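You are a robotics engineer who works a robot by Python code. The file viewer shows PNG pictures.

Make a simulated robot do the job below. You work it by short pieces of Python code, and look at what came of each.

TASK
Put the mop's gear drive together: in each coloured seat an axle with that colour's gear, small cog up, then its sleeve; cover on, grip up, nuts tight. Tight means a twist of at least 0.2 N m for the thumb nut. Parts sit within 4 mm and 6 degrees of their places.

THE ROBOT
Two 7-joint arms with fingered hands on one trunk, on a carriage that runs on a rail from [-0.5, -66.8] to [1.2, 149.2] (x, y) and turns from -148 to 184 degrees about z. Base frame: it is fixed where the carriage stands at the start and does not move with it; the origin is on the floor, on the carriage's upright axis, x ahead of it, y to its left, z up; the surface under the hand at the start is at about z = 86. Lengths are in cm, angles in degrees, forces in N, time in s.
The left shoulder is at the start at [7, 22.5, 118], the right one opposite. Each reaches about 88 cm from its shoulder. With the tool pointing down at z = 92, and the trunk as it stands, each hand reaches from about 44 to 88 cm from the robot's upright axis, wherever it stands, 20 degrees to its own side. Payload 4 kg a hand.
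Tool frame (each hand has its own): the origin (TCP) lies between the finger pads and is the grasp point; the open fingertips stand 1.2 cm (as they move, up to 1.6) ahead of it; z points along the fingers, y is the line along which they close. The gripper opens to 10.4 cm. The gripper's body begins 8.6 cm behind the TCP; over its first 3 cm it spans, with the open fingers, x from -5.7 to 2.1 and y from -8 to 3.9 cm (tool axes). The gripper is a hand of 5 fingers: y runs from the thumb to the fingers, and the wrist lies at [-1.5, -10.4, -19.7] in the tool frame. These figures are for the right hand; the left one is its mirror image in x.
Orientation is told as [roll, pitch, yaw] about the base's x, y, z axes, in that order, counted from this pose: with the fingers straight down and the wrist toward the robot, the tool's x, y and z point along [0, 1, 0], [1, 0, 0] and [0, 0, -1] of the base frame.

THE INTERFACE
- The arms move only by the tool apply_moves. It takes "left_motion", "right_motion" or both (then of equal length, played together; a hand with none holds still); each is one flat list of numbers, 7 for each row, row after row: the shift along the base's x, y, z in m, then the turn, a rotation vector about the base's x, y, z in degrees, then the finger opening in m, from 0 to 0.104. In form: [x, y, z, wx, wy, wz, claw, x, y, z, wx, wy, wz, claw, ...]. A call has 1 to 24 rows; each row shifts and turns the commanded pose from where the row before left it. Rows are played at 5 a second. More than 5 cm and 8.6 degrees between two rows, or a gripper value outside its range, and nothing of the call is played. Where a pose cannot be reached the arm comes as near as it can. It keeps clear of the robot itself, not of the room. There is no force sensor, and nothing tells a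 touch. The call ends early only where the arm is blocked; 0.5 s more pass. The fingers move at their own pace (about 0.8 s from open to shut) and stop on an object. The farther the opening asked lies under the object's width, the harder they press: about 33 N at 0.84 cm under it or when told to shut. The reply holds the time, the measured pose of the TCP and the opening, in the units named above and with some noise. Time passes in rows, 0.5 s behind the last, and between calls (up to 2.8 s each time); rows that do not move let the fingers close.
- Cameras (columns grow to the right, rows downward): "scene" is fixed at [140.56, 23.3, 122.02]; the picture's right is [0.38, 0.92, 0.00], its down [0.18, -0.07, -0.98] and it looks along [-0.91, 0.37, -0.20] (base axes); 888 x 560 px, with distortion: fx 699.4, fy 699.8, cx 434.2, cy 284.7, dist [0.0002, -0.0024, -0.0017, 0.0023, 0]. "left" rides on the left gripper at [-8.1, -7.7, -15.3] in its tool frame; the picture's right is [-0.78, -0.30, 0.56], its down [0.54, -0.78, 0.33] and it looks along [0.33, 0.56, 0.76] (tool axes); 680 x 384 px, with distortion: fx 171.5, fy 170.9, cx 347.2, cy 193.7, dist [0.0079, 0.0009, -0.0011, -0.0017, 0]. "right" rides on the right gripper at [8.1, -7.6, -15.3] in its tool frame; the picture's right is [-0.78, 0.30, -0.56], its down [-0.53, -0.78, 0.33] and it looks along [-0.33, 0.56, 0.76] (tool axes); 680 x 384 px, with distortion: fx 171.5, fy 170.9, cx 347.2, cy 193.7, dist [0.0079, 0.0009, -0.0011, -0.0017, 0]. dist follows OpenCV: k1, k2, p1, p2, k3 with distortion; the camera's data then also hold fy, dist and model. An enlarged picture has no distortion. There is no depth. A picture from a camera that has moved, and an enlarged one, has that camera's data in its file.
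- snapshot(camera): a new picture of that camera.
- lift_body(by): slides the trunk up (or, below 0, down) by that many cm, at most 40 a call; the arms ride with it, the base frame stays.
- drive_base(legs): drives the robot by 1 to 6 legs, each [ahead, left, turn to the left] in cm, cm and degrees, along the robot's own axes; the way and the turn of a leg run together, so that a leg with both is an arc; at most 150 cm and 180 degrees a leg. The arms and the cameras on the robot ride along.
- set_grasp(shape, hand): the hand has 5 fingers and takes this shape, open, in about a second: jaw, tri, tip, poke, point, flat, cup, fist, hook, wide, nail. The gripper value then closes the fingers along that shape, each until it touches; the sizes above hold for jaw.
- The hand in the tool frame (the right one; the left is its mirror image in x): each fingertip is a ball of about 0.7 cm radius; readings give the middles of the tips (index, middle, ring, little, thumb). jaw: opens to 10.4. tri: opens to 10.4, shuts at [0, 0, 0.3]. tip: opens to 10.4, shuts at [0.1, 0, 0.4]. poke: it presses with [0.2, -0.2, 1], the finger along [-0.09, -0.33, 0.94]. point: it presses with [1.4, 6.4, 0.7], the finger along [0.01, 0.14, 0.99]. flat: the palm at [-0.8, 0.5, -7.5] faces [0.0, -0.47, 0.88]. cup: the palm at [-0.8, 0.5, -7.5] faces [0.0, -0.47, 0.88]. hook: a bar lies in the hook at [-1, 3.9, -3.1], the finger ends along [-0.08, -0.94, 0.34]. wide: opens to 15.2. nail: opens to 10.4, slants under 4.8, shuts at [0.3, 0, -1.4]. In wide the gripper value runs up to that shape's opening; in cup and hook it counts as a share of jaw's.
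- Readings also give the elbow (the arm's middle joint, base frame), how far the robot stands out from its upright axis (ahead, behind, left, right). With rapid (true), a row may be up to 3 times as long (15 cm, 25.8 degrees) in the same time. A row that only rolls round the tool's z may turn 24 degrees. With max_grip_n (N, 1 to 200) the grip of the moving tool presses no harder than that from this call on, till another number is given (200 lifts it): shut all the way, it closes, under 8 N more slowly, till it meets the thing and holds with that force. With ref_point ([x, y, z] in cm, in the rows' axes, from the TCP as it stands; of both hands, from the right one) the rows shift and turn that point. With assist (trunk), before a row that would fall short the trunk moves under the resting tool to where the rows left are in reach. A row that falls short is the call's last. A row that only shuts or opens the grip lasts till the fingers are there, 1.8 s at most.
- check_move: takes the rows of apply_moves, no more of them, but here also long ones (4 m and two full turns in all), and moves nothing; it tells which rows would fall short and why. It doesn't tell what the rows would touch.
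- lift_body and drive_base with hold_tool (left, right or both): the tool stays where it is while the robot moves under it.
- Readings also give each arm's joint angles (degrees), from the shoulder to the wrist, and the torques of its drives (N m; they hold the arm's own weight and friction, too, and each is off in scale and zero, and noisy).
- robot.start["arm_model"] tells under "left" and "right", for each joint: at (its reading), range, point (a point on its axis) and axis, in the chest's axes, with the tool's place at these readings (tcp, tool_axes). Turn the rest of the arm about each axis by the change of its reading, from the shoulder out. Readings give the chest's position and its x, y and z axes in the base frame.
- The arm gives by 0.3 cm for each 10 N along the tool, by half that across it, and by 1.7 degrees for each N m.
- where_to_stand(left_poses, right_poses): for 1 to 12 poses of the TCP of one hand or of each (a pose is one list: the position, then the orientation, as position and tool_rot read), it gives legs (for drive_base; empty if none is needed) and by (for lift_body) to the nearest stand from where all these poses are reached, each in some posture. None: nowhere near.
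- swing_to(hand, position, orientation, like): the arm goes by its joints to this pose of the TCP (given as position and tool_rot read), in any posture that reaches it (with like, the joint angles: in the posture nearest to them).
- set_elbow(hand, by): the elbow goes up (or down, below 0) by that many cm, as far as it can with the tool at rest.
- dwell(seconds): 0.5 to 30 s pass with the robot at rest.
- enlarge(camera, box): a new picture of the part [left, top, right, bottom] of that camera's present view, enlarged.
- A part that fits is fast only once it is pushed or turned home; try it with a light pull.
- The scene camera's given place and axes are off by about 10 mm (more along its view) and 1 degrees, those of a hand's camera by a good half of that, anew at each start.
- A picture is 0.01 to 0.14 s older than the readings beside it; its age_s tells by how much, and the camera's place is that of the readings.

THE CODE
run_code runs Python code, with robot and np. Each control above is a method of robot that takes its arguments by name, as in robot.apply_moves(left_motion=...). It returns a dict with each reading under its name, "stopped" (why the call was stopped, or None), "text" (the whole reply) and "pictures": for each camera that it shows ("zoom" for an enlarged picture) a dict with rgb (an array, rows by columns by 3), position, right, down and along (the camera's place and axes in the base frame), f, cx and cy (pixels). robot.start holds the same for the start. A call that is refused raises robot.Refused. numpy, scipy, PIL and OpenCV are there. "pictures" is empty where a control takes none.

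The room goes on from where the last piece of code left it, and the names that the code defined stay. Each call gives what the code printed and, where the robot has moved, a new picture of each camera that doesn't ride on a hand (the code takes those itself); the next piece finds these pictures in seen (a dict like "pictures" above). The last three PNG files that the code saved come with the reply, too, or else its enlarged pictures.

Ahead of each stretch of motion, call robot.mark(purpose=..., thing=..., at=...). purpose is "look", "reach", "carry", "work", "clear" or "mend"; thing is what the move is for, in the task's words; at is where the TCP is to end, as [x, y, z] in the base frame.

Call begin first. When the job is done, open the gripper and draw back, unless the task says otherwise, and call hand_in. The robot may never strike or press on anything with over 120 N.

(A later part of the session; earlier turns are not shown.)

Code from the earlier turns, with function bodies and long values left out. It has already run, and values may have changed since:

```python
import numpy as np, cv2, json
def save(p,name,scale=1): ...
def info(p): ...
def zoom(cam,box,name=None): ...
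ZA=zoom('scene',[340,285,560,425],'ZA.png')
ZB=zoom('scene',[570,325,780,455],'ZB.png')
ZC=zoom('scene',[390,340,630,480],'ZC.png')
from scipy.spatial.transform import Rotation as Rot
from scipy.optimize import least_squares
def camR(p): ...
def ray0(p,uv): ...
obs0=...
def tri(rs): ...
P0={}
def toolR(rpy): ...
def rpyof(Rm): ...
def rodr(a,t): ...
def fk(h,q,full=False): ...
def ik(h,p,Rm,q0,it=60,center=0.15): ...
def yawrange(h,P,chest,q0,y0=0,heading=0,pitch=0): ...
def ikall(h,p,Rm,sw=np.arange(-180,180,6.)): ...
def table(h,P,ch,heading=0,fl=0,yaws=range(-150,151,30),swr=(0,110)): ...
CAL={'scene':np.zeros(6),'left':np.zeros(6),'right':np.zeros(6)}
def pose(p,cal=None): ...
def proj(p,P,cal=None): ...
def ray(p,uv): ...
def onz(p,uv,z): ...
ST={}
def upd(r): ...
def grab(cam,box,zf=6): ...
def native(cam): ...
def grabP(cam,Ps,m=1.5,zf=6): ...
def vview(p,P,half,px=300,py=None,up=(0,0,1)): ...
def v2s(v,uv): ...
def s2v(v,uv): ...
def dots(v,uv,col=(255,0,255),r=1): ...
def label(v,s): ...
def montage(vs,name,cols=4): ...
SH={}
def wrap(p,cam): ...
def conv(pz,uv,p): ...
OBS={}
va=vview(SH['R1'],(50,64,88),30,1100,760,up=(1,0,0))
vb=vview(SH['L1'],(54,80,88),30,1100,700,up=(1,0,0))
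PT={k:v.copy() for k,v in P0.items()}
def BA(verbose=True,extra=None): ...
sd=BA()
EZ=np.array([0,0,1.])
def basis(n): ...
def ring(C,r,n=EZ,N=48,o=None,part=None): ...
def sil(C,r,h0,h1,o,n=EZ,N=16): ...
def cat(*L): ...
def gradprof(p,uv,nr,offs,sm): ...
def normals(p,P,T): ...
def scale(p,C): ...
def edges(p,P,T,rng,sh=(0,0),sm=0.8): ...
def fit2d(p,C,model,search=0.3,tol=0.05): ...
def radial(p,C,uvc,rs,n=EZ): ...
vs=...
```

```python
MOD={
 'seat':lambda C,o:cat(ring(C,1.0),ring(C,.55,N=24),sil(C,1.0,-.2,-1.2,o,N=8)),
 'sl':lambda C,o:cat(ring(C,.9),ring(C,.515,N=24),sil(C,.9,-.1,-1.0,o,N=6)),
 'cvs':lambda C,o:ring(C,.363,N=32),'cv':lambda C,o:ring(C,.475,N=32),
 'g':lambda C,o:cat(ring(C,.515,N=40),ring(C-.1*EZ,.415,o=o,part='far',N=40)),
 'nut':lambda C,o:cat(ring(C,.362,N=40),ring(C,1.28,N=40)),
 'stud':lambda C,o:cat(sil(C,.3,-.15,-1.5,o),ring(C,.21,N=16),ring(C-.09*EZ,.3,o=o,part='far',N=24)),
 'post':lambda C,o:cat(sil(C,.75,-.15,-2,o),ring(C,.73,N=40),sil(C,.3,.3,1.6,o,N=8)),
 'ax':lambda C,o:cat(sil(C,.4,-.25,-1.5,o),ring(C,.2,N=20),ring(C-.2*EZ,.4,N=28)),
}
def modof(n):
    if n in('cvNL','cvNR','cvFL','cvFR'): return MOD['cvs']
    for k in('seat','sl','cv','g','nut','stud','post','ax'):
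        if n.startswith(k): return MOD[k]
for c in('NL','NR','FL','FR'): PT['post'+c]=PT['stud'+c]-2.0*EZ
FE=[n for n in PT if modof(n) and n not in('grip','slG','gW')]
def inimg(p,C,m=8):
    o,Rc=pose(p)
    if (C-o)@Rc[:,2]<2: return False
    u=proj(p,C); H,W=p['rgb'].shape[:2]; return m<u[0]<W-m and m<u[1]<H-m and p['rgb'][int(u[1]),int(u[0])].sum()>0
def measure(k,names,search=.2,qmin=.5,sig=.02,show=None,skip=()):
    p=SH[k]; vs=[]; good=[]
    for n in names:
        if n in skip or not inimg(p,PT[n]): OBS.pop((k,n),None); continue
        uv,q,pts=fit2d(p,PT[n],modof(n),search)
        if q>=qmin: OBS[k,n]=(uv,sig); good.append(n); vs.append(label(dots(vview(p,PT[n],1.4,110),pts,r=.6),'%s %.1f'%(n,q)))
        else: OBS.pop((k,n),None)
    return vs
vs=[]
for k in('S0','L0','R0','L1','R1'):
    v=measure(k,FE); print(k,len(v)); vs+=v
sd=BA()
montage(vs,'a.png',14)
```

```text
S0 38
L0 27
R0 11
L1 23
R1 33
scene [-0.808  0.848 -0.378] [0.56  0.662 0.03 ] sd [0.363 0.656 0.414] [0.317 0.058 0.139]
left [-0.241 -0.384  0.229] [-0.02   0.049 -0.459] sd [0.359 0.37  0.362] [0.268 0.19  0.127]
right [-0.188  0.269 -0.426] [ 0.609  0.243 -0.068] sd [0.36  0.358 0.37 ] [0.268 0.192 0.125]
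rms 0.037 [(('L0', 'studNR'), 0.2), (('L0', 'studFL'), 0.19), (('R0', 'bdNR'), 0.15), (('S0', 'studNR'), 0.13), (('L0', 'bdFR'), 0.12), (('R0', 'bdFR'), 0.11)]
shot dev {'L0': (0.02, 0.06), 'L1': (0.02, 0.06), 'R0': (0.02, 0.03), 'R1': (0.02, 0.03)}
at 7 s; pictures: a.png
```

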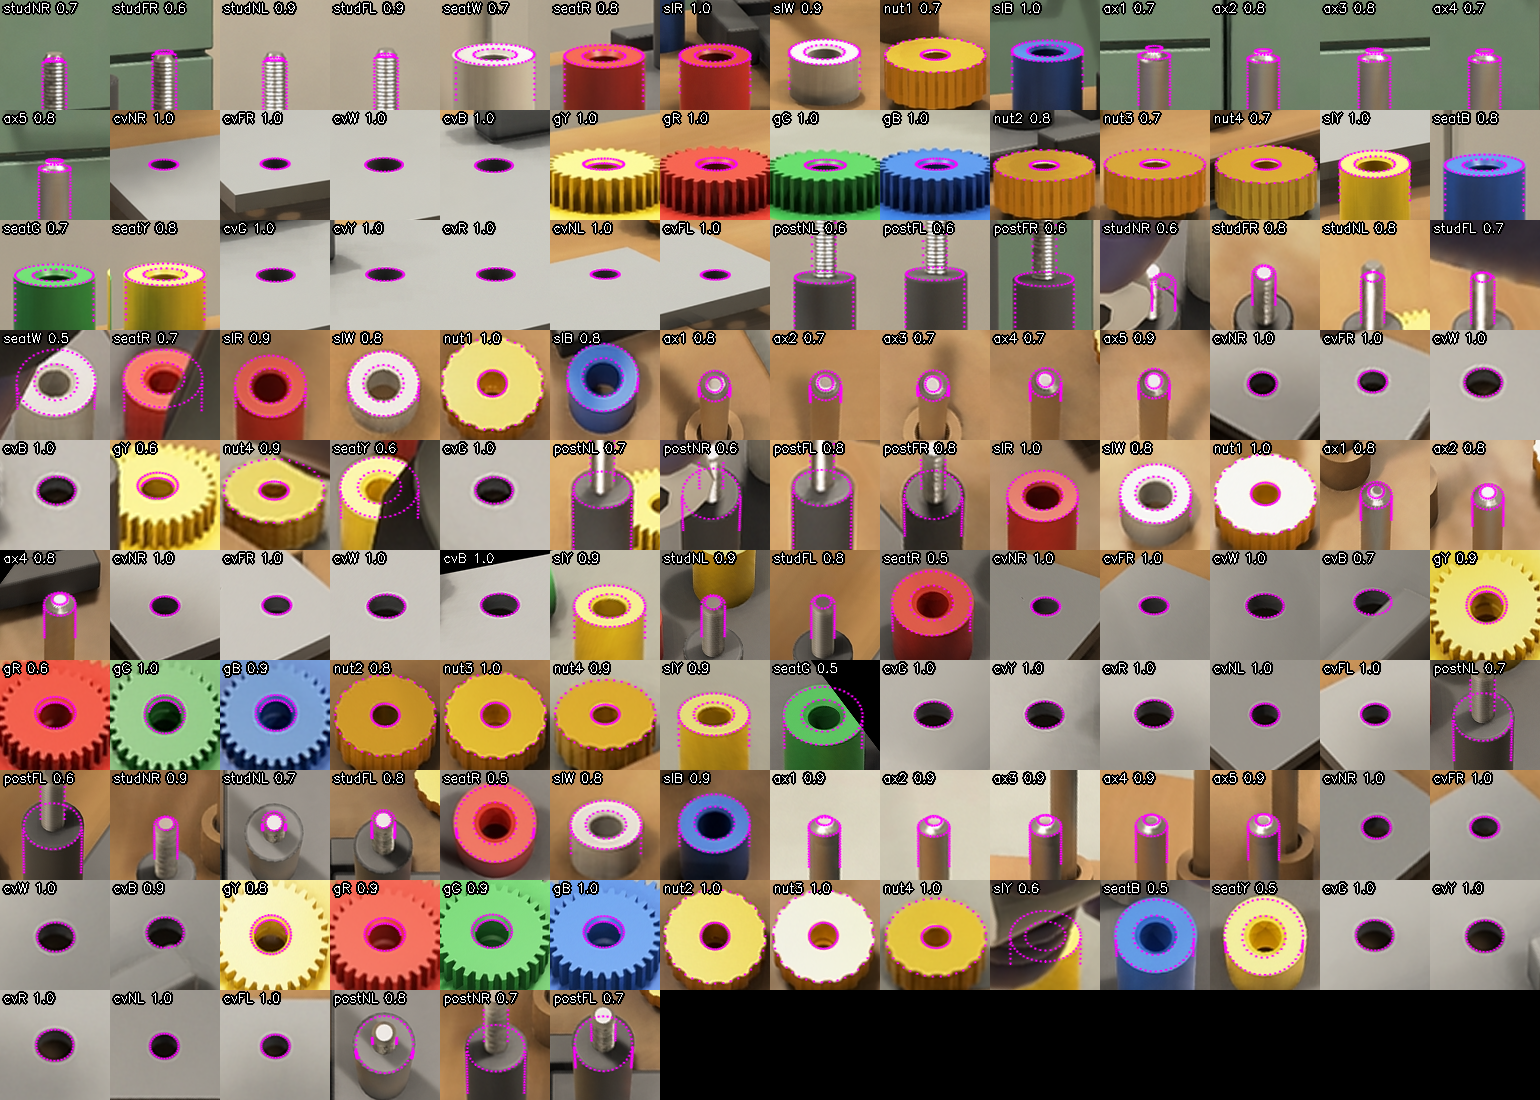

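```python
MOD['seat']=lambda C,o:cat(ring(C,1.05),ring(C,.515,N=24),sil(C,1.05,-.2,-1.2,o,N=8))
MOD['post']=lambda C,o:cat(sil(C,.77,-.15,-2,o),ring(C,.75,N=40),sil(C,.3,.3,1.6,o,N=8))
for k in list(OBS):
    if k[1].startswith('bd'): OBS.pop(k)
SKIP={'L0':('studNR','studNL','studFL','postNR','gY','nut4'),'S0':('studNR','studFR'),'R1':('slY',)}
for it in range(2):
    for k in('S0','L0','R0','L1','R1'): measure(k,FE,.15,.55,skip=SKIP.get(k,()))
    sd=BA(it==1)
def show(names=None):
    print(' | '.join('%s %s'%(n,PT[n].round(2)) for n in sorted(names or sd)))
show()
for y in (0,20,40):
  for P in [(40,46.5,104),(40,46.5,95),(45,73,104)]:
    o=[t for t in ikall('right',np.array(P)-np.array(ST['chest position']),toolR([0,0,y]),np.arange(-120,11,15.)) if t[2]==0]
    print(y,P,[(int(t[1]),int(t[0])) for t in o], max(o,key=lambda t:t[0])[3].round())
```

```text
scene [-0.729  0.846 -0.328] [0.595 0.609 0.087] sd [0.36  0.657 0.413] [0.317 0.058 0.14 ]
left [-0.189 -0.378  0.244] [-0.018  0.028 -0.517] sd [0.355 0.369 0.365] [0.269 0.189 0.127]
right [-0.168  0.241 -0.463] [ 0.599  0.261 -0.126] sd [0.359 0.354 0.373] [0.268 0.193 0.125]
rms 0.01 [(('L1', 'postNL'), 0.04), (('L1', 'studNL'), 0.03), (('R1', 'ax1'), 0.03), (('R1', 'postNL'), 0.03), (('R1', 'studNL'), 0.02), (('R1', 'studFL'), 0.02)]
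shot dev {'L0': (0.03, 0.03), 'L1': (0.03, 0.03), 'R0': (0.03, 0.03), 'R1': (0.03, 0.03)}
ax1 [39.98 33.6  96.14] | ax2 [46.   36.73 96.07] | ax3 [40.03 39.97 96.1 ] | ax4 [46.04 43.14 96.09] | ax5 [40.07 46.37 96.11] | cvB [61.61 62.12 87.98] | cvFL [65.93 77.48 87.99] | cvFR [65.78 53.91 87.97] | cvG [63.7  65.71 87.98] | cvNL [59.54 77.52 88.  ] | cvNR [59.39 53.95 87.98] | cvR [63.75 72.9  87.99] | cvW [63.66 58.51 87.97] | cvY [61.65 69.32 87.99] | gB [ 56.14 105.11  87.25] | gG [ 48.64 103.67  87.27] | gR [64.91 86.98 88.41] | gY [44.42 85.52 88.45] | nut1 [51.52 42.7  88.07] | nut2 [52.53 75.18 88.11] | nut3 [54.19 83.75 88.12] | nut4 [71.29 74.36 86.87] | postFL [47.46 77.59 95.99] | postFR [47.33 54.03 95.98] | postNL [41.06 77.64 95.99] | postNR [40.91 54.07 95.98] | seatB [43.13 62.23 92.21] | seatG [45.23 65.82 91.31] | seatR [45.27 73.02 89.52] | seatW [45.18 58.64 93.1 ] | seatY [43.17 69.44 90.42] | slB [38.68 49.89 88.73] | slR [53.87 47.38 91.4 ] | slW [52.99 36.9  87.79] | slY [70.91 58.06 89.29] | studFL [47.51 77.57 97.97] | studNL [41.1  77.62 97.99]
0 (40, 46.5, 104) [(-120, 0), (-105, 0), (-90, 0), (-75, 0), (-60, 0), (-45, 0), (-30, 0), (-15, 0), (0, 0)] [ 111.   42. -139.  143.   31.  -70.  118.]
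0 (40, 46.5, 95) [(-120, 5), (-105, 9), (-90, 9), (-75, 9), (-60, 9), (-45, 9), (-30, 9), (-15, 9), (0, 9)] [  80.   48. -125.  134.   15.  -75.  109.]
0 (45, 73, 104) [(-120, 18), (-105, 23), (-90, 21), (-75, 14), (-60, 8), (-45, 5), (-30, 4), (-15, 6), (0, 4)] [  93.    0. -110.  107.   51.  -84.  116.]
20 (40, 46.5, 104) [(-120, 1), (-120, 0), (-105, 1), (-90, 1), (-75, 1), (-60, 1), (-45, 1), (-30, 1), (-15, 1), (0, 1)] [ 114.   50. -144.  142.   26.  -53.   97.]
20 (40, 46.5, 95) [(-120, 5), (-105, 10), (-90, 10), (-75, 10), (-60, 10), (-45, 10), (-30, 10), (-15, 10), (0, 10)] [  78.   57. -122.  133.   14.  -57.   86.]
20 (45, 73, 104) [(-120, 24), (-105, 29), (-90, 32), (-75, 27), (-60, 21), (-45, 16), (-30, 14), (-15, 14), (0, 7)] [  81.   10. -100.  111.   40.  -80.   89.]
40 (40, 46.5, 104) [(-120, 4), (-105, 5), (-90, 5), (-75, 5), (-60, 5), (-45, 5), (-30, 5), (-15, 5), (0, 4)] [  99.   65. -124.  138.   42.  -43.   52.]
40 (40, 46.5, 95) [(-120, 5), (-105, 14), (-90, 14), (-75, 14), (-60, 14), (-45, 14), (-30, 14), (-15, 14), (0, 14)] [  77.   62. -118.  129.   24.  -39.   58.]
40 (45, 73, 104) [(-120, 25), (-105, 32), (-90, 32), (-75, 32), (-60, 32), (-45, 27), (-30, 22), (-15, 18), (0, 9)] [  93.   12. -111.  112.   46.  -56.   78.]
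at 7 s; pictures: none, as the robot has not moved
```

```python
def tcp(h,st=None):
    st=st or ST; return np.array(st[h+'_position'],float),toolR(st[h+'_tool_rot'])
def tips(h,st=None):
    st=st or ST; p,Rm=tcp(h,st); return p+np.array(st[h+'_fingertips'])@Rm.T
def ball(p,C,r=.7,N=28):
    o,_=pose(p); return proj(p,ring(C,r,o-C,N)[0])
def tipview(p,h,half=3,px=300,C=None,py=None):
    T=tips(h,p['st']); v=vview(p,T.mean(0) if C is None else C,half,px,py)
    for t in T: dots(v,ball(p,t),(0,255,0),.7)
    return v
SH['Sr1']=grabP('scene',tips('right'),2.5); SH['Sl1']=grabP('scene',tips('left'),2.5)
pl=grabP('left',tips('left'),1.5,4)
vs=[tipview(SH['Sr1'],'right',4.5,450,tips('right').mean(0)+[0,0,1]),tipview(SH['Sl1'],'left',6,450,tips('left').mean(0)+[-1,0,1]),tipview(SH['Sh0'],'left',4.5,450)]
vs+=[tipview(SH['R1'],'right',3.5,450,tips('right')[1]),tipview(SH['R1'],'right',2.5,450,tips('right')[4]),tipview(pl,'left',3.5,450,tips('left')[1])]
montage(vs,'a.png',3)
```

```text
at 7 s; pictures: a.png
```

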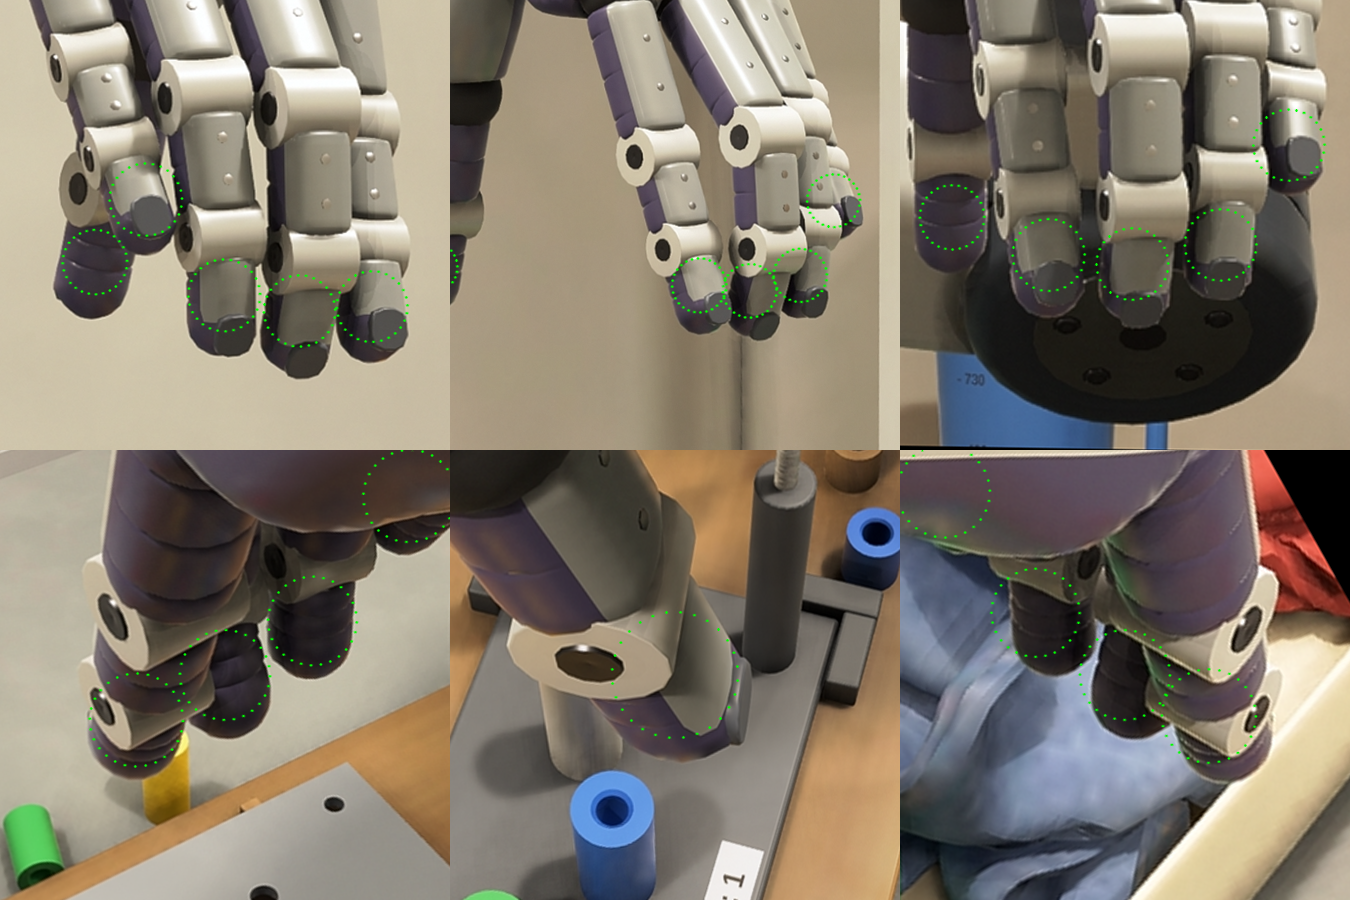

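```python
SH['Lt1']=pl
FIX={}
def addtip(k,vi,h,i,uv,tag):
    uv=np.array(uv,float)-[450*(vi%3),450*(vi//3)]; n='T%s%s%d'%(tag,h[0],i)
    OBS[k,n]=(v2s(vs[vi],uv),0.12); FIX[n]=tips(h,SH[k]['st'])[i]; PT[n]=FIX[n].copy()
for i,uv in {0:(371,327),1:(296,340),2:(222,321),4:(90,285)}.items(): addtip('Sr1',0,'right',i,uv,'a')
for i,uv in {0:(135,733),1:(227,693),2:(311,636)}.items(): addtip('R1',3,'right',i,uv,'a')
addtip('R1',4,'right',4,(680,695),'a')
for i,uv in {0:(703,307),1:(754,312),2:(803,292)}.items(): addtip('Sl1',1,'left',i,uv,'a')
for i,uv in {0:(1225,735),1:(1135,696),2:(1053,633)}.items(): addtip('Lt1',5,'left',i,uv,'a')
def EX(P): return np.concatenate([(P[n]-FIX[n])/.08 for n in FIX if n in P])
sd=BA(extra=EX); show([n for n in sd if n[0]!='T']); print(sd['seatR'])
```

```text
scene [-0.661  0.371 -0.226] [0.624 0.595 0.088] sd [0.11  0.482 0.125] [0.274 0.056 0.124]
left [-0.513 -0.386 -0.173] [-0.052  0.037 -0.514] sd [0.09  0.112 0.07 ] [0.233 0.166 0.112]
right [-0.005  0.116 -0.947] [ 0.581  0.232 -0.144] sd [0.088 0.104 0.08 ] [0.234 0.169 0.112]
rms 0.021 [(('R1', 'Tar4'), 0.13), (('Sl1', 'Tal1'), 0.07), (('Sl1', 'Tal0'), 0.07), (('Lt1', 'Tal0'), 0.07), (('Sr1', 'Tar0'), 0.07), (('Sl1', 'Tal2'), 0.06)]
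shot dev {'L0': (0.03, 0.03), 'L1': (0.03, 0.02), 'Lt1': (0.01, 0.01), 'R0': (0.03, 0.03), 'R1': (0.02, 0.03)}
ax1 [39.83 33.72 96.65] | ax2 [45.85 36.84 96.57] | ax3 [39.89 40.08 96.6 ] | ax4 [45.9  43.25 96.6 ] | ax5 [39.93 46.48 96.61] | cvB [61.45 62.24 88.48] | cvFL [65.77 77.59 88.49] | cvFR [65.63 54.02 88.46] | cvG [63.54 65.82 88.47] | cvNL [59.38 77.63 88.5 ] | cvNR [59.24 54.06 88.47] | cvR [63.59 73.01 88.48] | cvW [63.5  58.63 88.47] | cvY [61.49 69.43 88.49] | gB [ 55.97 105.21  87.76] | gG [ 48.47 103.76  87.78] | gR [64.74 87.09 88.91] | gY [44.27 85.62 88.96] | nut1 [51.37 42.82 88.57] | nut2 [52.38 75.29 88.61] | nut3 [54.03 83.86 88.62] | nut4 [71.13 74.47 87.36] | postFL [47.31 77.7  96.5 ] | postFR [47.18 54.14 96.48] | postNL [40.91 77.74 96.5 ] | postNR [40.77 54.18 96.49] | seatB [42.98 62.34 92.71] | seatG [45.08 65.93 91.81] | seatR [45.12 73.13 90.03] | seatW [45.03 58.75 93.6 ] | seatY [43.02 69.54 90.93] | slB [38.53 49.99 89.23] | slR [53.72 47.5  91.9 ] | slW [52.84 37.01 88.29] | slY [70.76 58.18 89.78] | studFL [47.36 77.68 98.48] | studNL [40.95 77.72 98.49]
[0.141 0.059 0.059]
at 7 s; pictures: none, as the robot has not moved
```

```python
ch=np.array(ST['chest position'])
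tgt=np.array([45.9,43.25,108])
o=[t for t in ikall('right',tgt-ch,toolR([0,0,40]),np.arange(-120,11,10.)) if t[2]==0]
for t in o: print(int(t[1]),int(t[0]),t[3].round(),(t[4]+ch).round())
q1=[t for t in o if t[1]==-80][0][3]; q0=np.array(ST['right_joint angles'])
for s in np.linspace(0,1,9):
    p,Rm=fk('right',q0+(q1-q0)*s); print(round(s,2),(p+ch).round(1),'z',Rm[:,2].round(2),'cam',(p+ch+Rm@[8.1,-7.6,-15.3]).round(0),(Rm@[-.33,.56,.76]).round(2))
```

```text
-120 14 [-52. 123.  31. 129.  62. -26.  44.] [ 24.  13. 145.]
-110 12 [ 117.   64. -134.  129.   65.  -34.   36.] [ 23.  11. 140.]
-110 3 [-63. 116.  46. 129.  65. -34.  36.] [ 23.  11. 140.]
-100 15 [  99.   69. -113.  129.   66.  -43.   29.] [ 22.   9. 135.]
-90 15 [ 74.  70. -85. 129.  66. -51.  24.] [ 21.   9. 130.]
-80 15 [ 52.  67. -59. 129.  64. -60.  19.] [ 20.  10. 125.]
-70 15 [ 36.  61. -40. 129.  63. -68.  15.] [ 19.  11. 121.]
-60 15 [ 27.  54. -27. 129.  60. -76.  10.] [ 19.  13. 116.]
-50 15 [ 22.  46. -18. 129.  57. -84.   5.] [ 18.  16. 112.]
-40 15 [ 19.  38. -12. 129.  54. -92.   0.] [ 18.  20. 109.]
-30 15 [ 17.  29.  -6. 129.  49. -99.  -6.] [ 18.  24. 106.]
-20 9 [  17.   20.   -1.  129.   44. -105.  -12.] [ 19.  29. 104.]
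-10 3 [  17.   12.    4.  129.   38. -112.  -19.] [ 19.  34. 103.]
0.0 [ 45.3  69.4 113.7] z [-0.  0. -1.] cam [ 38.  78. 129.] [ 0.56 -0.33 -0.76]
0.12 [ 36.3  72.8 112.7] z [-0.5   0.39 -0.78] cam [ 40.  75. 131.] [-0.   -0.04 -1.  ]
0.25 [ 31.  76. 119.] z [-0.64  0.74 -0.23] cam [ 44.  70. 132.] [-0.51  0.34 -0.79]
0.38 [ 33.2  77.  128. ] z [-0.31  0.9   0.31] cam [ 47.  64. 129.] [-0.67  0.7  -0.25]
0.5 [ 41.7  74.  133.7] z [0.29 0.82 0.49] cam [ 48.  58. 125.] [-0.36  0.89  0.27]
0.62 [ 51.5  67.2 132.5] z [0.8  0.56 0.22] cam [ 45.  53. 121.] [0.22 0.85 0.48]
0.75 [ 56.9  58.4 125. ] z [ 0.91  0.26 -0.32] cam [ 41.  50. 120.] [0.74 0.63 0.25]
0.88 [ 54.9  49.9 115.2] z [ 0.58  0.06 -0.81] cam [ 37.  47. 121.] [ 0.9   0.34 -0.26]
1.0 [ 45.9  43.3 108. ] z [-0.  0. -1.] cam [ 35.  45. 123.] [ 0.64  0.11 -0.76]
at 7 s; pictures: none, as the robot has not moved
```

```python
robot.mark(purpose='reach',thing='axle for the red seat',at=[45.9,43.25,96])
r=upd(robot.set_grasp(shape='tri',hand='right')); print(ST['right_fingertips'],ST['right_opening'])
q1=[t for t in o if t[1]==-70][0][3]
r=upd(robot.swing_to(hand='right',position=[45.9,43.25,107],orientation=[0,0,40],like=q1.tolist()))
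def rep(h):
    print(h,'t',ST['time_s'],'p',ST[h+'_position'],'rot',ST[h+'_tool_rot'],'open',ST[h+'_opening'],'q',np.round(ST[h+'_joint angles']).astype(int).tolist(),'chest',ST['chest position'],'stop',ST['stopped'])
rep('right'); print(r['text'][-200:])
SH['R2']=grabP('right',[PT[n] for n in FE if PT[n][1]<90],1.2,5)
v=measure('R2',FE,.3,.6); montage(v,'b.png',14)
sd=BA(extra=EX)
montage([vview(SH['R2'],(47,50,90),22,900,640,up=(1,0,0))],'a.png')
```

```text
[[0.93, 5.83, 0.33], [-0.87, 5.84, 0.39], [-2.55, -0.69, -5.14], [-3.77, -0.92, -5.73], [-0.03, -5.86, 0.17]] 10.18
right t 12.6 p [45.82, 43.22, 107.11] rot [0.1, 0.1, 39.8] open 10.18 q [35, 62, -41, 128, 61, -66, 15] chest [0.5, 62.89, 133.9] stop None

robot x, y, heading: [0.05, 62.47, 0.0]
stands out: [52.4, 22.8, 108.4, 151.8]
chest position: [0.5, 62.89, 133.9]
chest axes: [[1.0, 0.0001, 0.0002], [-0.0001, 1.0, 0.0001], [-0.0002, -0.0001, 1.0]]
scene [-0.701  0.377 -0.364] [0.622 0.575 0.134] sd [0.105 0.196 0.104] [0.105 0.052 0.065]
left [-0.473 -0.426 -0.212] [-0.047  0.056 -0.545] sd [0.065 0.066 0.066] [0.093 0.081 0.062]
right [ 0.082  0.126 -0.939] [ 0.625  0.329 -0.165] sd [0.062 0.061 0.068] [0.088 0.078 0.054]
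rms 0.027 [(('R2', 'ax5'), 0.15), (('R1', 'Tar4'), 0.11), (('Lt1', 'Tal0'), 0.1), (('Lt1', 'Tal2'), 0.09), (('S0', 'studNL'), 0.08), (('Sr1', 'Tar4'), 0.08)]
shot dev {'L0': (0.04, 0.05), 'L1': (0.02, 0.03), 'Lt1': (0.02, 0.01), 'R0': (0.05, 0.04), 'R1': (0.05, 0.07), 'R2': (0.08, 0.11)}
at 13 s; pictures: scene, b.png, a.png
```

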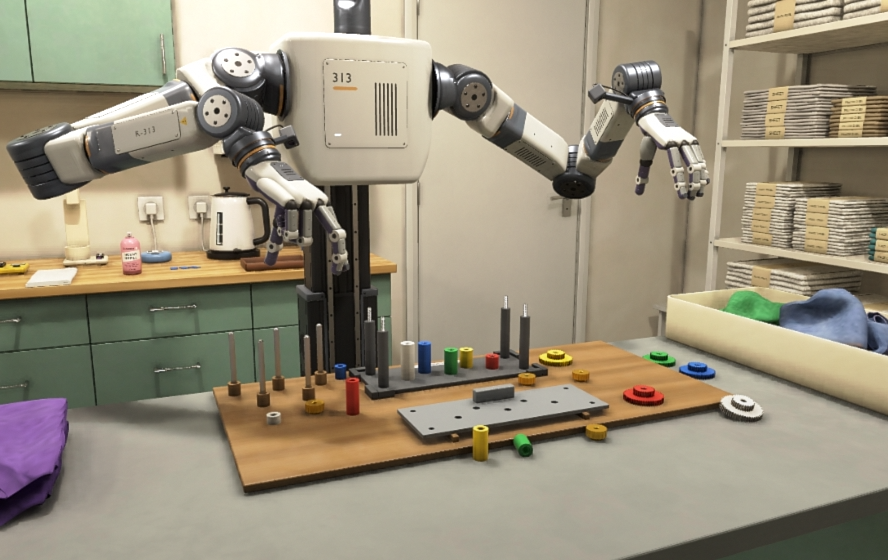

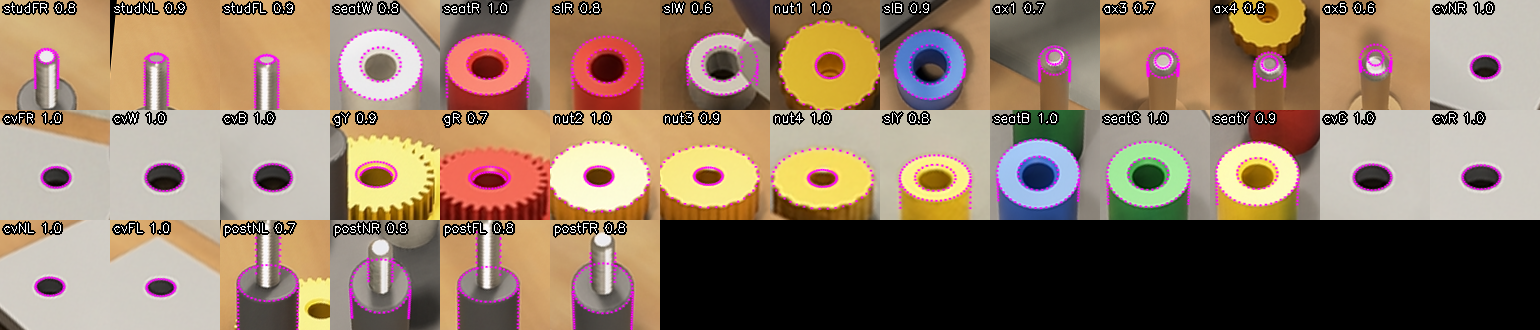

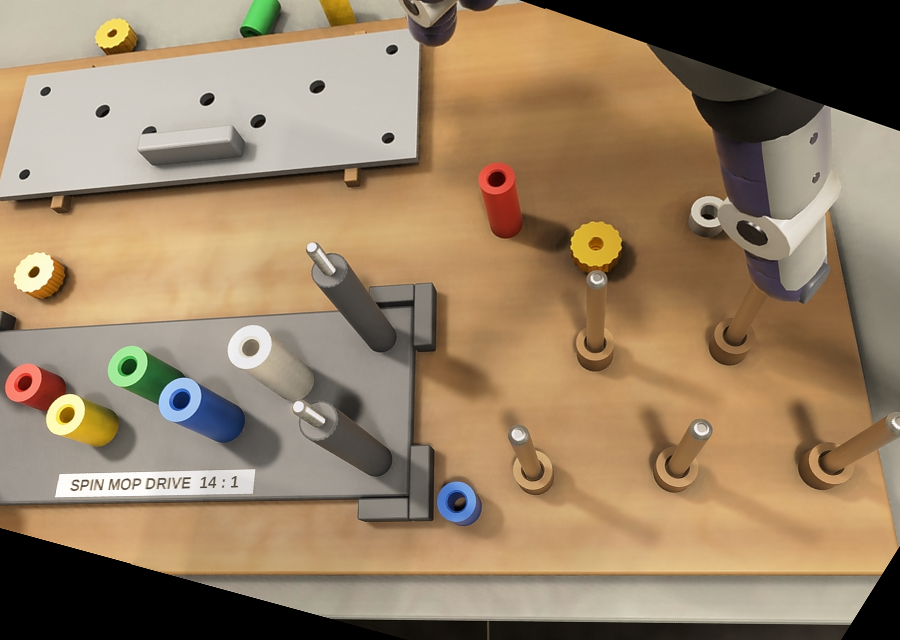

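```python
OBS.pop(('R2','ax5'),None)
import inspect
def toolgrid(v,p,h,plane='x',val=0,rngs=((-8,8),(-12,2))):
    pp,Rm=tcp(h,p['st'])
    for a in range(rngs[0][0],rngs[0][1]+1,1):
        for b in range(rngs[1][0],rngs[1][1]+1,1):
            X=np.array([val,a,b] if plane=='x' else [a,val,b],float)
            dots(v,proj(p,pp+Rm@X),(255,0,0) if a==0 or b==0 else ((255,255,0) if a%2==0 and b%2==0 else (0,255,255)),1.3 if a%2==0 and b%2==0 else .6)
    return v
pp,Rm=tcp('right')
SH['Sr2']=grabP('scene',[pp+Rm@[0,-8,2],pp+Rm@[0,8,2],pp+Rm@[0,0,-14]],2.5,5)
v=tipview(SH['Sr2'],'right',8,800,pp+[0,0,5]); toolgrid(v,SH['Sr2'],'right','x',-2.6); montage([v],'a.png')
print(Rm.T@(pose(SH['Sr2'])[0]-pp))
```

```text
[-76.63   59.591 -14.849]
at 13 s; pictures: a.png
```

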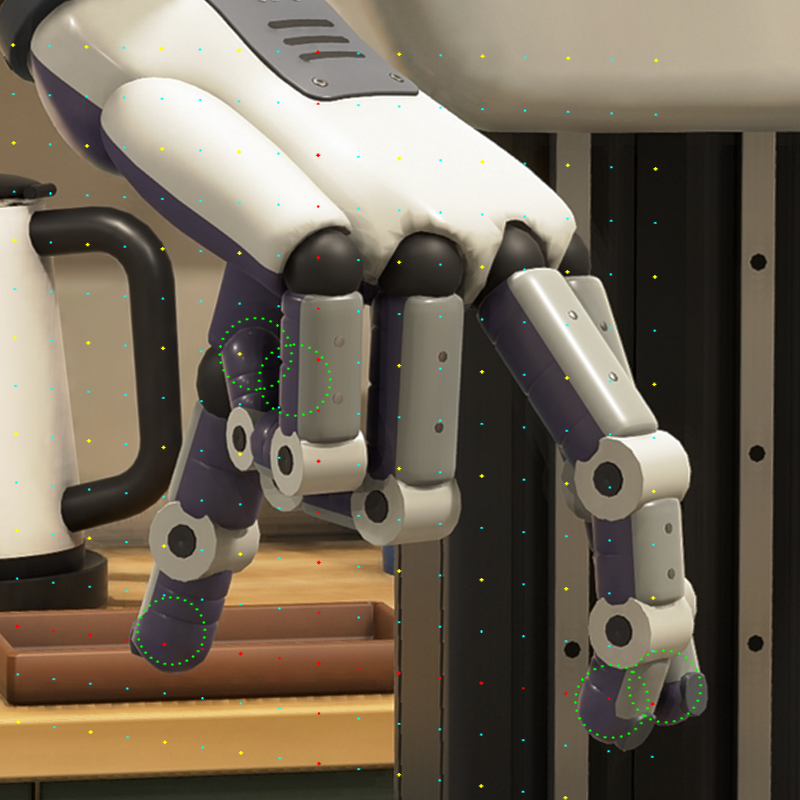

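```python
CMD={'right':np.array([45.9,43.25,107,0,0,40,10.4]),'left':np.r_[ST['left_position'],0,0,0,10.4]}
def plan(h,wps,acc=35.,rb=3.):
    # wps: (pos,rpy,opening,speed[,blend]); None keeps the value
    X=[CMD[h].copy()];V=[];B=[]
    for w in wps:
        x=X[-1].copy()
        if w[0] is not None: x[:3]=w[0]
        if w[1] is not None: x[3:6]=w[1] if np.ndim(w[1]) else [0,0,w[1]]
        if w[2] is not None: x[6]=w[2]
        X.append(x);V.append(w[3]);B.append(w[4] if len(w)>4 else rb)
    X=np.array(X); Ls=[max(np.linalg.norm(b[:3]-a[:3]),.3*np.linalg.norm(b[3:6]-a[3:6]),1e-4) for a,b in zip(X,X[1:])]
    D=[X[0]];vv=[V[0]];cur=X[0]
    for i in range(len(V)):
        a,b=X[i],X[i+1]; last=i==len(V)-1
        r=0 if last else min(B[i],Ls[i]*(.5 if i else .9),Ls[i+1]*(.5 if i<len(V)-2 else .9))
        e=b+(a-b)*r/Ls[i]
        for t in np.linspace(0,1,max(4,int(Ls[i]*8)))[1:]: D.append(cur+(e-cur)*t); vv.append(V[i])
        cur=e
        if r>0:
            c=X[i+2]; g=b+(c-b)*r/Ls[i+1]
            for t in np.linspace(0,1,16)[1:]: D.append((1-t)**2*e+2*t*(1-t)*b+t*t*g); vv.append(min(max(V[i],V[i+1]),5+4*r) if r>.01 else 1)
            cur=g
    D=np.array(D); dp=np.linalg.norm(np.diff(D[:,:3],axis=0),axis=1); da=np.linalg.norm(np.diff(D[:,3:6],axis=0),axis=1)
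    ds=np.maximum(np.maximum(dp,.3*da),1e-7); v=np.array(vv,float); v[1:]=np.minimum(v[1:],np.minimum(23*ds/np.maximum(dp,1e-9),39*ds/np.maximum(da,1e-9))); v[0]=v[-1]=0
    for i in range(1,len(v)): v[i]=min(v[i],np.sqrt(v[i-1]**2+2*acc*ds[i-1]))
    for i in range(len(v)-2,-1,-1): v[i]=min(v[i],np.sqrt(v[i+1]**2+2*acc*ds[i]))
    t=np.r_[0,np.cumsum(2*ds/np.maximum(v[1:]+v[:-1],1e-6))]; N=max(1,int(np.ceil(t[-1]/.2-.05)))
    Q=np.array([np.interp(np.linspace(0,t[-1],N+1),t,D[:,j]) for j in range(7)]).T; Q[-1]=X[-1]
    op=Q[0,6]
    for i in range(1,N+1):   # opening only in steps of over 0.3 cm
        rest=Q[i:,6]; k=np.argmax(np.abs(np.diff(rest))<1e-6) if np.any(np.abs(np.diff(rest))<1e-6) else len(rest)-1; goal=rest[k]
        if abs(Q[i,6]-op)>=.35 or i==N or abs(Q[i,6]-goal)<1e-6: op=goal if abs(goal-Q[i,6])<.35 else Q[i,6]
        Q[i,6]=op
    return Q
def rows(Q):
    out=[]
    for a,b in zip(Q,Q[1:]):
        out+=list((b[:3]-a[:3])/100)+list(Rot.from_matrix(toolR(b[3:6])@toolR(a[3:6]).T).as_rotvec(degrees=True))+[float(np.clip(b[6],0,10.4))/100]
    return [float(x) for x in out]
def chk(h,Q):
    if len(Q)>25: Q=Q[np.unique(np.linspace(0,len(Q)-1,25).round().astype(int))]
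    return robot.check_move(**{h+'_motion':rows(Q)})
def play(h,Q,quiet=False,**kw):
    n=len(Q)-1; k=-(-n//24); cuts=np.linspace(0,n,k+1).round().astype(int)
    for a,b in zip(cuts,cuts[1:]):
        r=upd(robot.apply_moves(**{h+'_motion':rows(Q[a:b+1])},**kw)); CMD[h]=Q[b].copy()
        if r['stopped']: print('STOPPED',r['stopped']); rep(h); raise RuntimeError('stopped')
    if not quiet: print('%s %d rows p %s err %s rot %s open %.2f q %s cz %.1f'%(h,n,ST[h+'_position'],(np.array(ST[h+'_position'])-CMD[h][:3]).round(2),ST[h+'_tool_rot'],ST[h+'_opening'],np.round(ST[h+'_joint angles']).astype(int).tolist(),ST['chest position'][2]))
    return r
def go(h,*wps,**kw): return play(h,plan(h,wps),**kw)
def grip(h,op,n=1,**kw):
    x=CMD[h].copy(); x[6]=op; return play(h,np.array([CMD[h]]+[x]*n),**kw)
sd=BA(False,extra=EX); show(['ax4','seatR','gR'])
A=PT['ax4']
Q=plan('right',[((A[0],A[1],98.6),40,3.0,15)]); print(Q.round(2)); c=chk('right',Q); print({k:v for k,v in c.items() if k not in ST or k=='stopped'})
```

```text
ax4 [45.92 43.14 96.61] | gR [64.77 87.01 88.87] | seatR [45.14 73.03 90.01]
[[ 45.9   43.25 107.     0.     0.    40.    10.4 ]
 [ 45.9   43.24 106.31   0.     0.    40.     9.8 ]
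 [ 45.91  43.21 104.26   0.     0.    40.     7.99]
 [ 45.92  43.17 101.34   0.     0.    40.     5.41]
 [ 45.92  43.14  99.29   0.     0.    40.     3.6 ]
 [ 45.92  43.14  98.6    0.     0.    40.     3.  ]]
{'stopped': None, 'text': 'every row is in reach\nright fingertips at the last pose, as now bent (base frame): [[49.8, 47.5, 98.3], [51.0, 46.2, 98.2], [47.0, 40.8, 104.1], [47.6, 39.9, 104.8], [41.3, 39.3, 98.4]]', 'every row is in reach': '', 'right fingertips at the last pose, as now bent (base frame)': [[49.8, 47.5, 98.3], [51.0, 46.2, 98.2], [47.0, 40.8, 104.1], [47.6, 39.9, 104.8], [41.3, 39.3, 98.4]], 'pictures': {}}
at 13 s; pictures: scene
```

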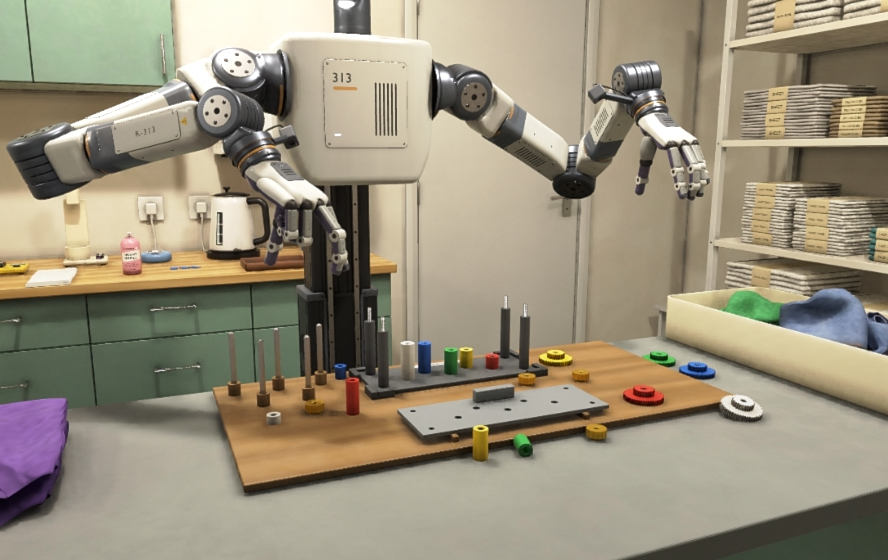

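```python
Q=plan('right',[((A[0],A[1],98.6),40,2.4,15)])
play('right',Q); print(ST['right_fingertips'])
def duo(h,P,half=3,px=450,name='a.png',marks=(),tipsq=True,m=None,zf=6):
    ps=[grabP(c,[P],m or half*1.1,zf) for c in('scene',h)]; vs=[]
    for p in ps:
        v=vview(p,P,half,px)
        if tipsq:
            for t in tips(h)[[0,1,4]]: dots(v,ball(p,t),(0,255,0),.6)
        for M in marks: dots(v,proj(p,M),(255,0,255),1.2)
        vs.append(v)
    montage(vs,name); return ps
ps=duo('right',A+[0,0,1.5],3.5,500,marks=[A])
SH['R3']=grabP('right',[PT[n] for n in FE if PT[n][1]<80],1.2,4)
v=measure('R3',FE,.25,.75); print(len(v))
sd=BA(extra=EX); show(['ax4','seatR','gR'])
```

```text
right 5 rows p [45.75, 43.06, 98.54] err [-0.17 -0.08 -0.06] rot [0.0, 0.2, 39.8] open 2.92 q [26, 60, -45, 122, 52, -56, 12] cz 133.9
[[0.84, 2.16, 0.47], [-0.86, 2.25, 0.48], [-2.51, -0.68, -5.6], [-3.57, -0.79, -6.14], [-0.05, -2.29, 0.34]]
27
scene [-0.718  0.198 -0.311] [0.529 0.595 0.086] sd [0.101 0.164 0.1  ] [0.085 0.05  0.058]
left [-0.457 -0.356 -0.226] [ 0.032 -0.002 -0.559] sd [0.063 0.062 0.064] [0.079 0.072 0.057]
right [ 0.03  0.19 -0.96] [ 0.684  0.357 -0.118] sd [0.056 0.057 0.066] [0.068 0.067 0.048]
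rms 0.022 [(('R1', 'Tar4'), 0.15), (('S0', 'studNL'), 0.08), (('Sr1', 'Tar0'), 0.08), (('Lt1', 'Tal0'), 0.08), (('S0', 'studFL'), 0.07), (('Sr1', 'Tar4'), 0.07)]
shot dev {'L0': (0.03, 0.04), 'L1': (0.02, 0.04), 'Lt1': (0.02, 0.01), 'R0': (0.05, 0.04), 'R1': (0.03, 0.05), 'R2': (0.13, 0.14), 'R3': (0.08, 0.04)}
ax4 [45.9  43.17 96.61] | gR [64.77 87.03 88.92] | seatR [45.13 73.07 90.02]
at 14 s; pictures: scene, a.png
```

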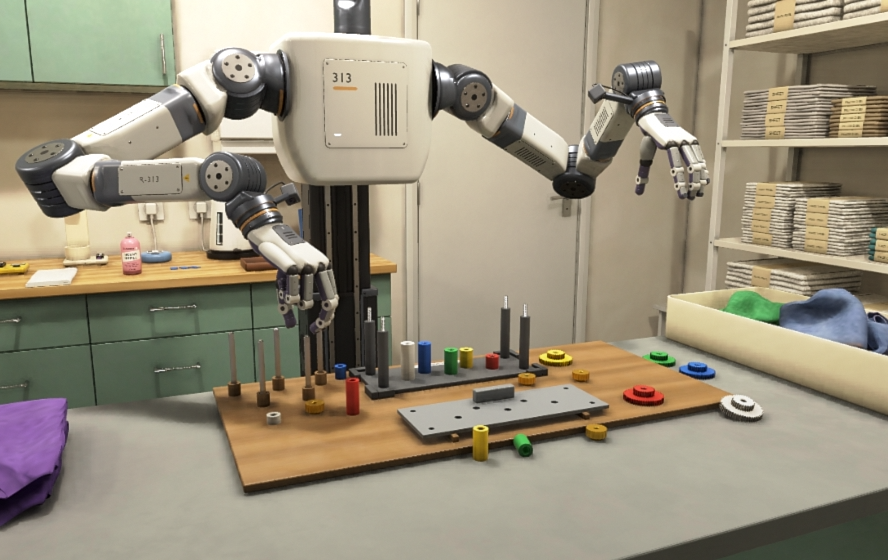

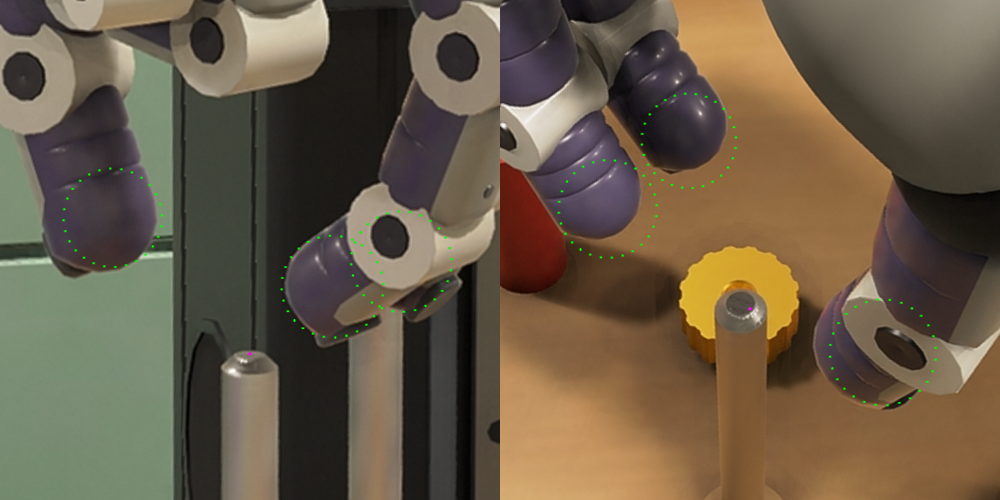

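```python
def pose(p,cal=None):
    d=cal[p['cam']] if cal else CAL[p['cam']]+p.get('d',0); Rn=p['Rn']
    return p['o']+Rn@d[:3], Rn@Rot.from_rotvec(d[3:]).as_matrix()
def settle(s=.5): return upd(robot.dwell(seconds=s))
settle(); rep('right')
A=PT['ax4']; e=np.array(ST['right_position'])-CMD['right'][:3]; print(e)
go('right',((A[0]-.6*e[0],A[1]-.6*e[1],95.75),None,None,6))
grip('right',0,max_grip_n=15); settle(); rep('right'); print(ST['right_fingertips'])
ps=duo('right',A+[0,0,-1.5],3.5,500,marks=[A,A-[0,0,5]])
```

```text
right t 14.5 p [45.75, 43.08, 98.57] rot [0.0, 0.1, 39.8] open 2.24 q [26, 60, -45, 122, 52, -56, 12] chest [0.52, 62.89, 133.9] stop None
[-0.172 -0.055 -0.03 ]
right 4 rows p [46.08, 43.08, 95.66] err [ 0.08 -0.13 -0.09] rot [0.1, 0.1, 39.8] open 2.25 q [24, 58, -47, 120, 49, -53, 11] cz 133.9
right 1 rows p [45.91, 43.1, 95.66] err [-0.09 -0.11 -0.09] rot [0.0, 0.2, 39.8] open 0.00 q [24, 58, -47, 120, 49, -53, 11] cz 133.9
right t 17.6 p [45.87, 43.12, 95.62] rot [0.0, 0.2, 39.9] open 0.0 q [24, 58, -47, 120, 49, -53, 11] chest [0.47, 62.85, 133.9] stop None
[[0.83, -0.19, 0.25], [-0.9, 0.29, 0.04], [-2.53, -0.75, -6.01], [-3.63, -0.74, -6.7], [0.0, -0.24, 0.08]]
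at 18 s; pictures: scene, a.png
```

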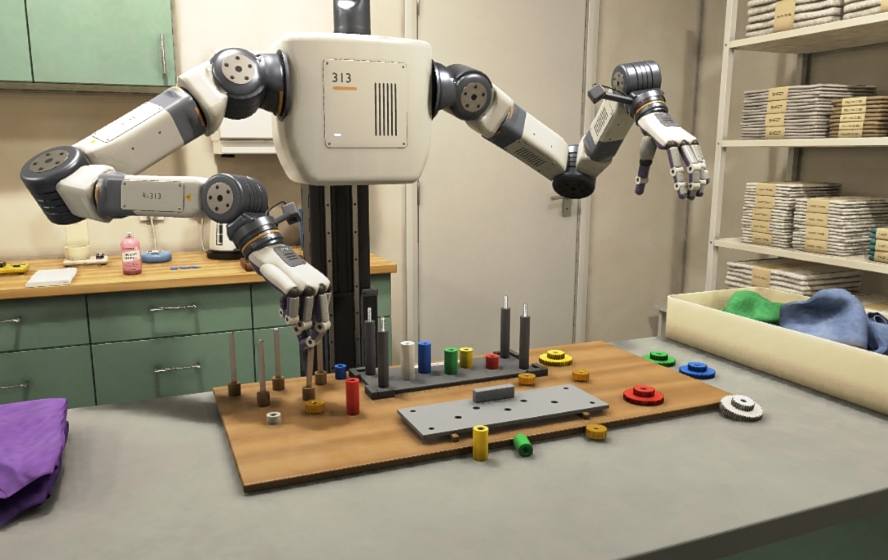

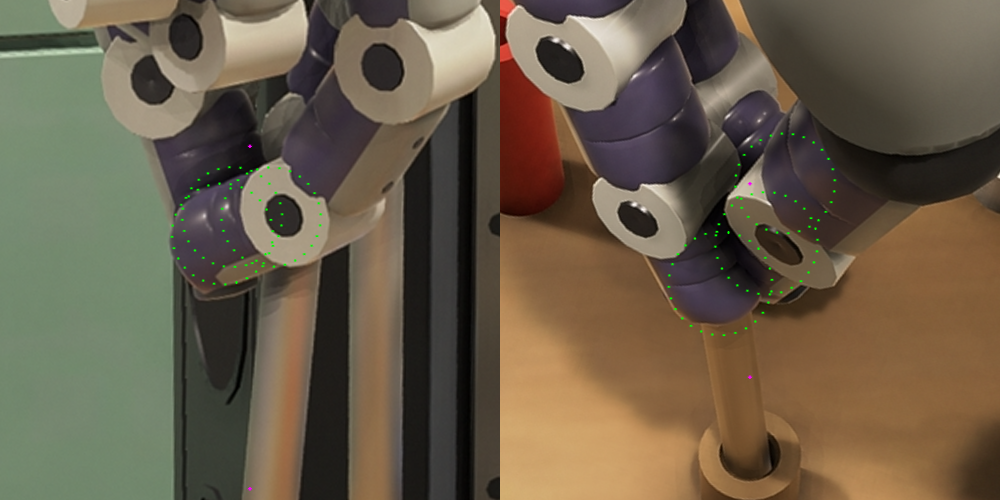

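```python
def fitrod(ps,C,n,r,spans,search=.5,verbose=True):
    # C: a point on the axis (its height is kept), n: direction. spans: per picture (h0,h1) along the axis
    C=np.array(C,float); n=np.array(n,float)/np.linalg.norm(n); a,b,_=basis(n); x=np.zeros(4)
    geo=lambda x:(C+x[0]*a+x[1]*b,(n+x[2]*a+x[3]*b)/np.linalg.norm(n+x[2]*a+x[3]*b))
    lines=[]
    for p,(h0,h1) in zip(ps,spans):
        o,_=pose(p); N=30; P,T=sil(C,r,h0,h1,o,n,N); uv,nr=normals(p,P,T); s=np.array([scale(p,q) for q in P])
        R=search*s.mean(); offs=np.arange(-1.3*R-2,1.3*R+2,.5); G=np.sqrt(np.minimum(gradprof(p,uv,nr,offs,1.),30))
        g=np.linspace(-search,search,51); U,W=np.meshgrid(g,g); t=np.tile(np.linspace(0,1,N),2)
        k=np.array([np.dot(proj(p,q+.01*np.cross(n,(q-o))/np.linalg.norm(np.cross(n,q-o)))-u,m)/.01 for q,u,m in zip(P,uv,nr)])
        D=(U.ravel()[:,None]*(1-t)+W.ravel()[:,None]*t)*k
        sc=G[np.arange(2*N)[None],np.clip(np.round((D-offs[0])/.5).astype(int),0,len(offs)-1)].mean(1); d=D[sc.argmax()]
        E,nr,w=edges(p,P,T,max(2,.05*s.mean()),nr*d[:,None]); lines.append((p,E,w))
    def res(x):
        c,m=geo(x); out=[]
        for p,E,w in lines:
            o,Rc=pose(p); d=np.c_[(E-[p['cx'],p['cy']])/p['f'],np.ones(len(E))]@Rc.T; u=np.cross(d,m); u/=np.linalg.norm(u,axis=1)[:,None]
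            out.append((np.abs(u@(c-o))-r)*np.sqrt(w))
        return np.r_[np.concatenate(out),x*.002]
    s=least_squares(res,x,loss='cauchy',f_scale=.02); c,m=geo(s.x)
    return c,m,lines,float(np.median(np.abs(s.fun)))
def rodview(lines,c,m,r,h0,h1,half=4.5,px=330,py=450):
    vs=[]
    for p,E,w in lines:
        v=vview(p,c+m*(h0+h1)/2,half*px/py,px,py); dots(v,E[w>.3],(0,255,0),.8); dots(v,proj(p,c+np.linspace(h0,h1,12)[:,None]*m),r=1.2); vs.append(v)
    return vs
ps=[grabP(c,[A,A-[0,0,9]],1.5) for c in('scene','right')]
n0=np.array([.06,.05,1]); c,m,ln,q=fitrod(ps,A+[.3,.25,-4.6],n0,.4,[(-2.5,2.2),(-2.3,1.)]); pp,Rm=tcp('right'); print(c,m,q,'tool',Rm.T@(c+m*(pp[2]-c[2])/m[2]-pp),Rm.T@m)
vs=rodview(ln,c,m,.4,-4.7,4.6,6)
robot.mark(purpose='carry',thing='axle into the red seat',at=[45.1,73.1,96.3])
x=CMD['right'][:3]; go('right',(x+[0,0,1.0],None,None,3)); print(ST['right_fingertips'])
ps=[grabP(c_,[A,A-[0,0,9]],1.5) for c_ in('scene','right')]
c,m,ln,q=fitrod(ps,c+[0,0,1],m,.4,[(-2.5,2.2),(-2.3,1.)]); print(c,m,q)
montage(vs+rodview(ln,c,m,.4,-4.7,4.6,6),'a.png')
```

```text
[46.163 43.457 92.008] [0.073 0.071 0.995] 0.0037933591510986575 tool [ 0.099  0.812 -0.003] [ 0.008  0.099 -0.995]
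right 3 rows p [45.8, 43.07, 96.6] err [-0.2  -0.14 -0.15] rot [0.0, 0.2, 39.9] open 0.00 q [25, 58, -46, 121, 50, -54, 12] cz 133.9
[[0.7, -0.29, 0.32], [-1.0, 0.21, 0.12], [-2.47, -0.5, -6.71], [-3.72, -0.48, -7.06], [-0.06, -0.11, 0.08]]
[46.547 43.463 92.98 ] [0.084 0.072 0.994] 0.0038631754562311327
at 19 s; pictures: scene, a.png
```

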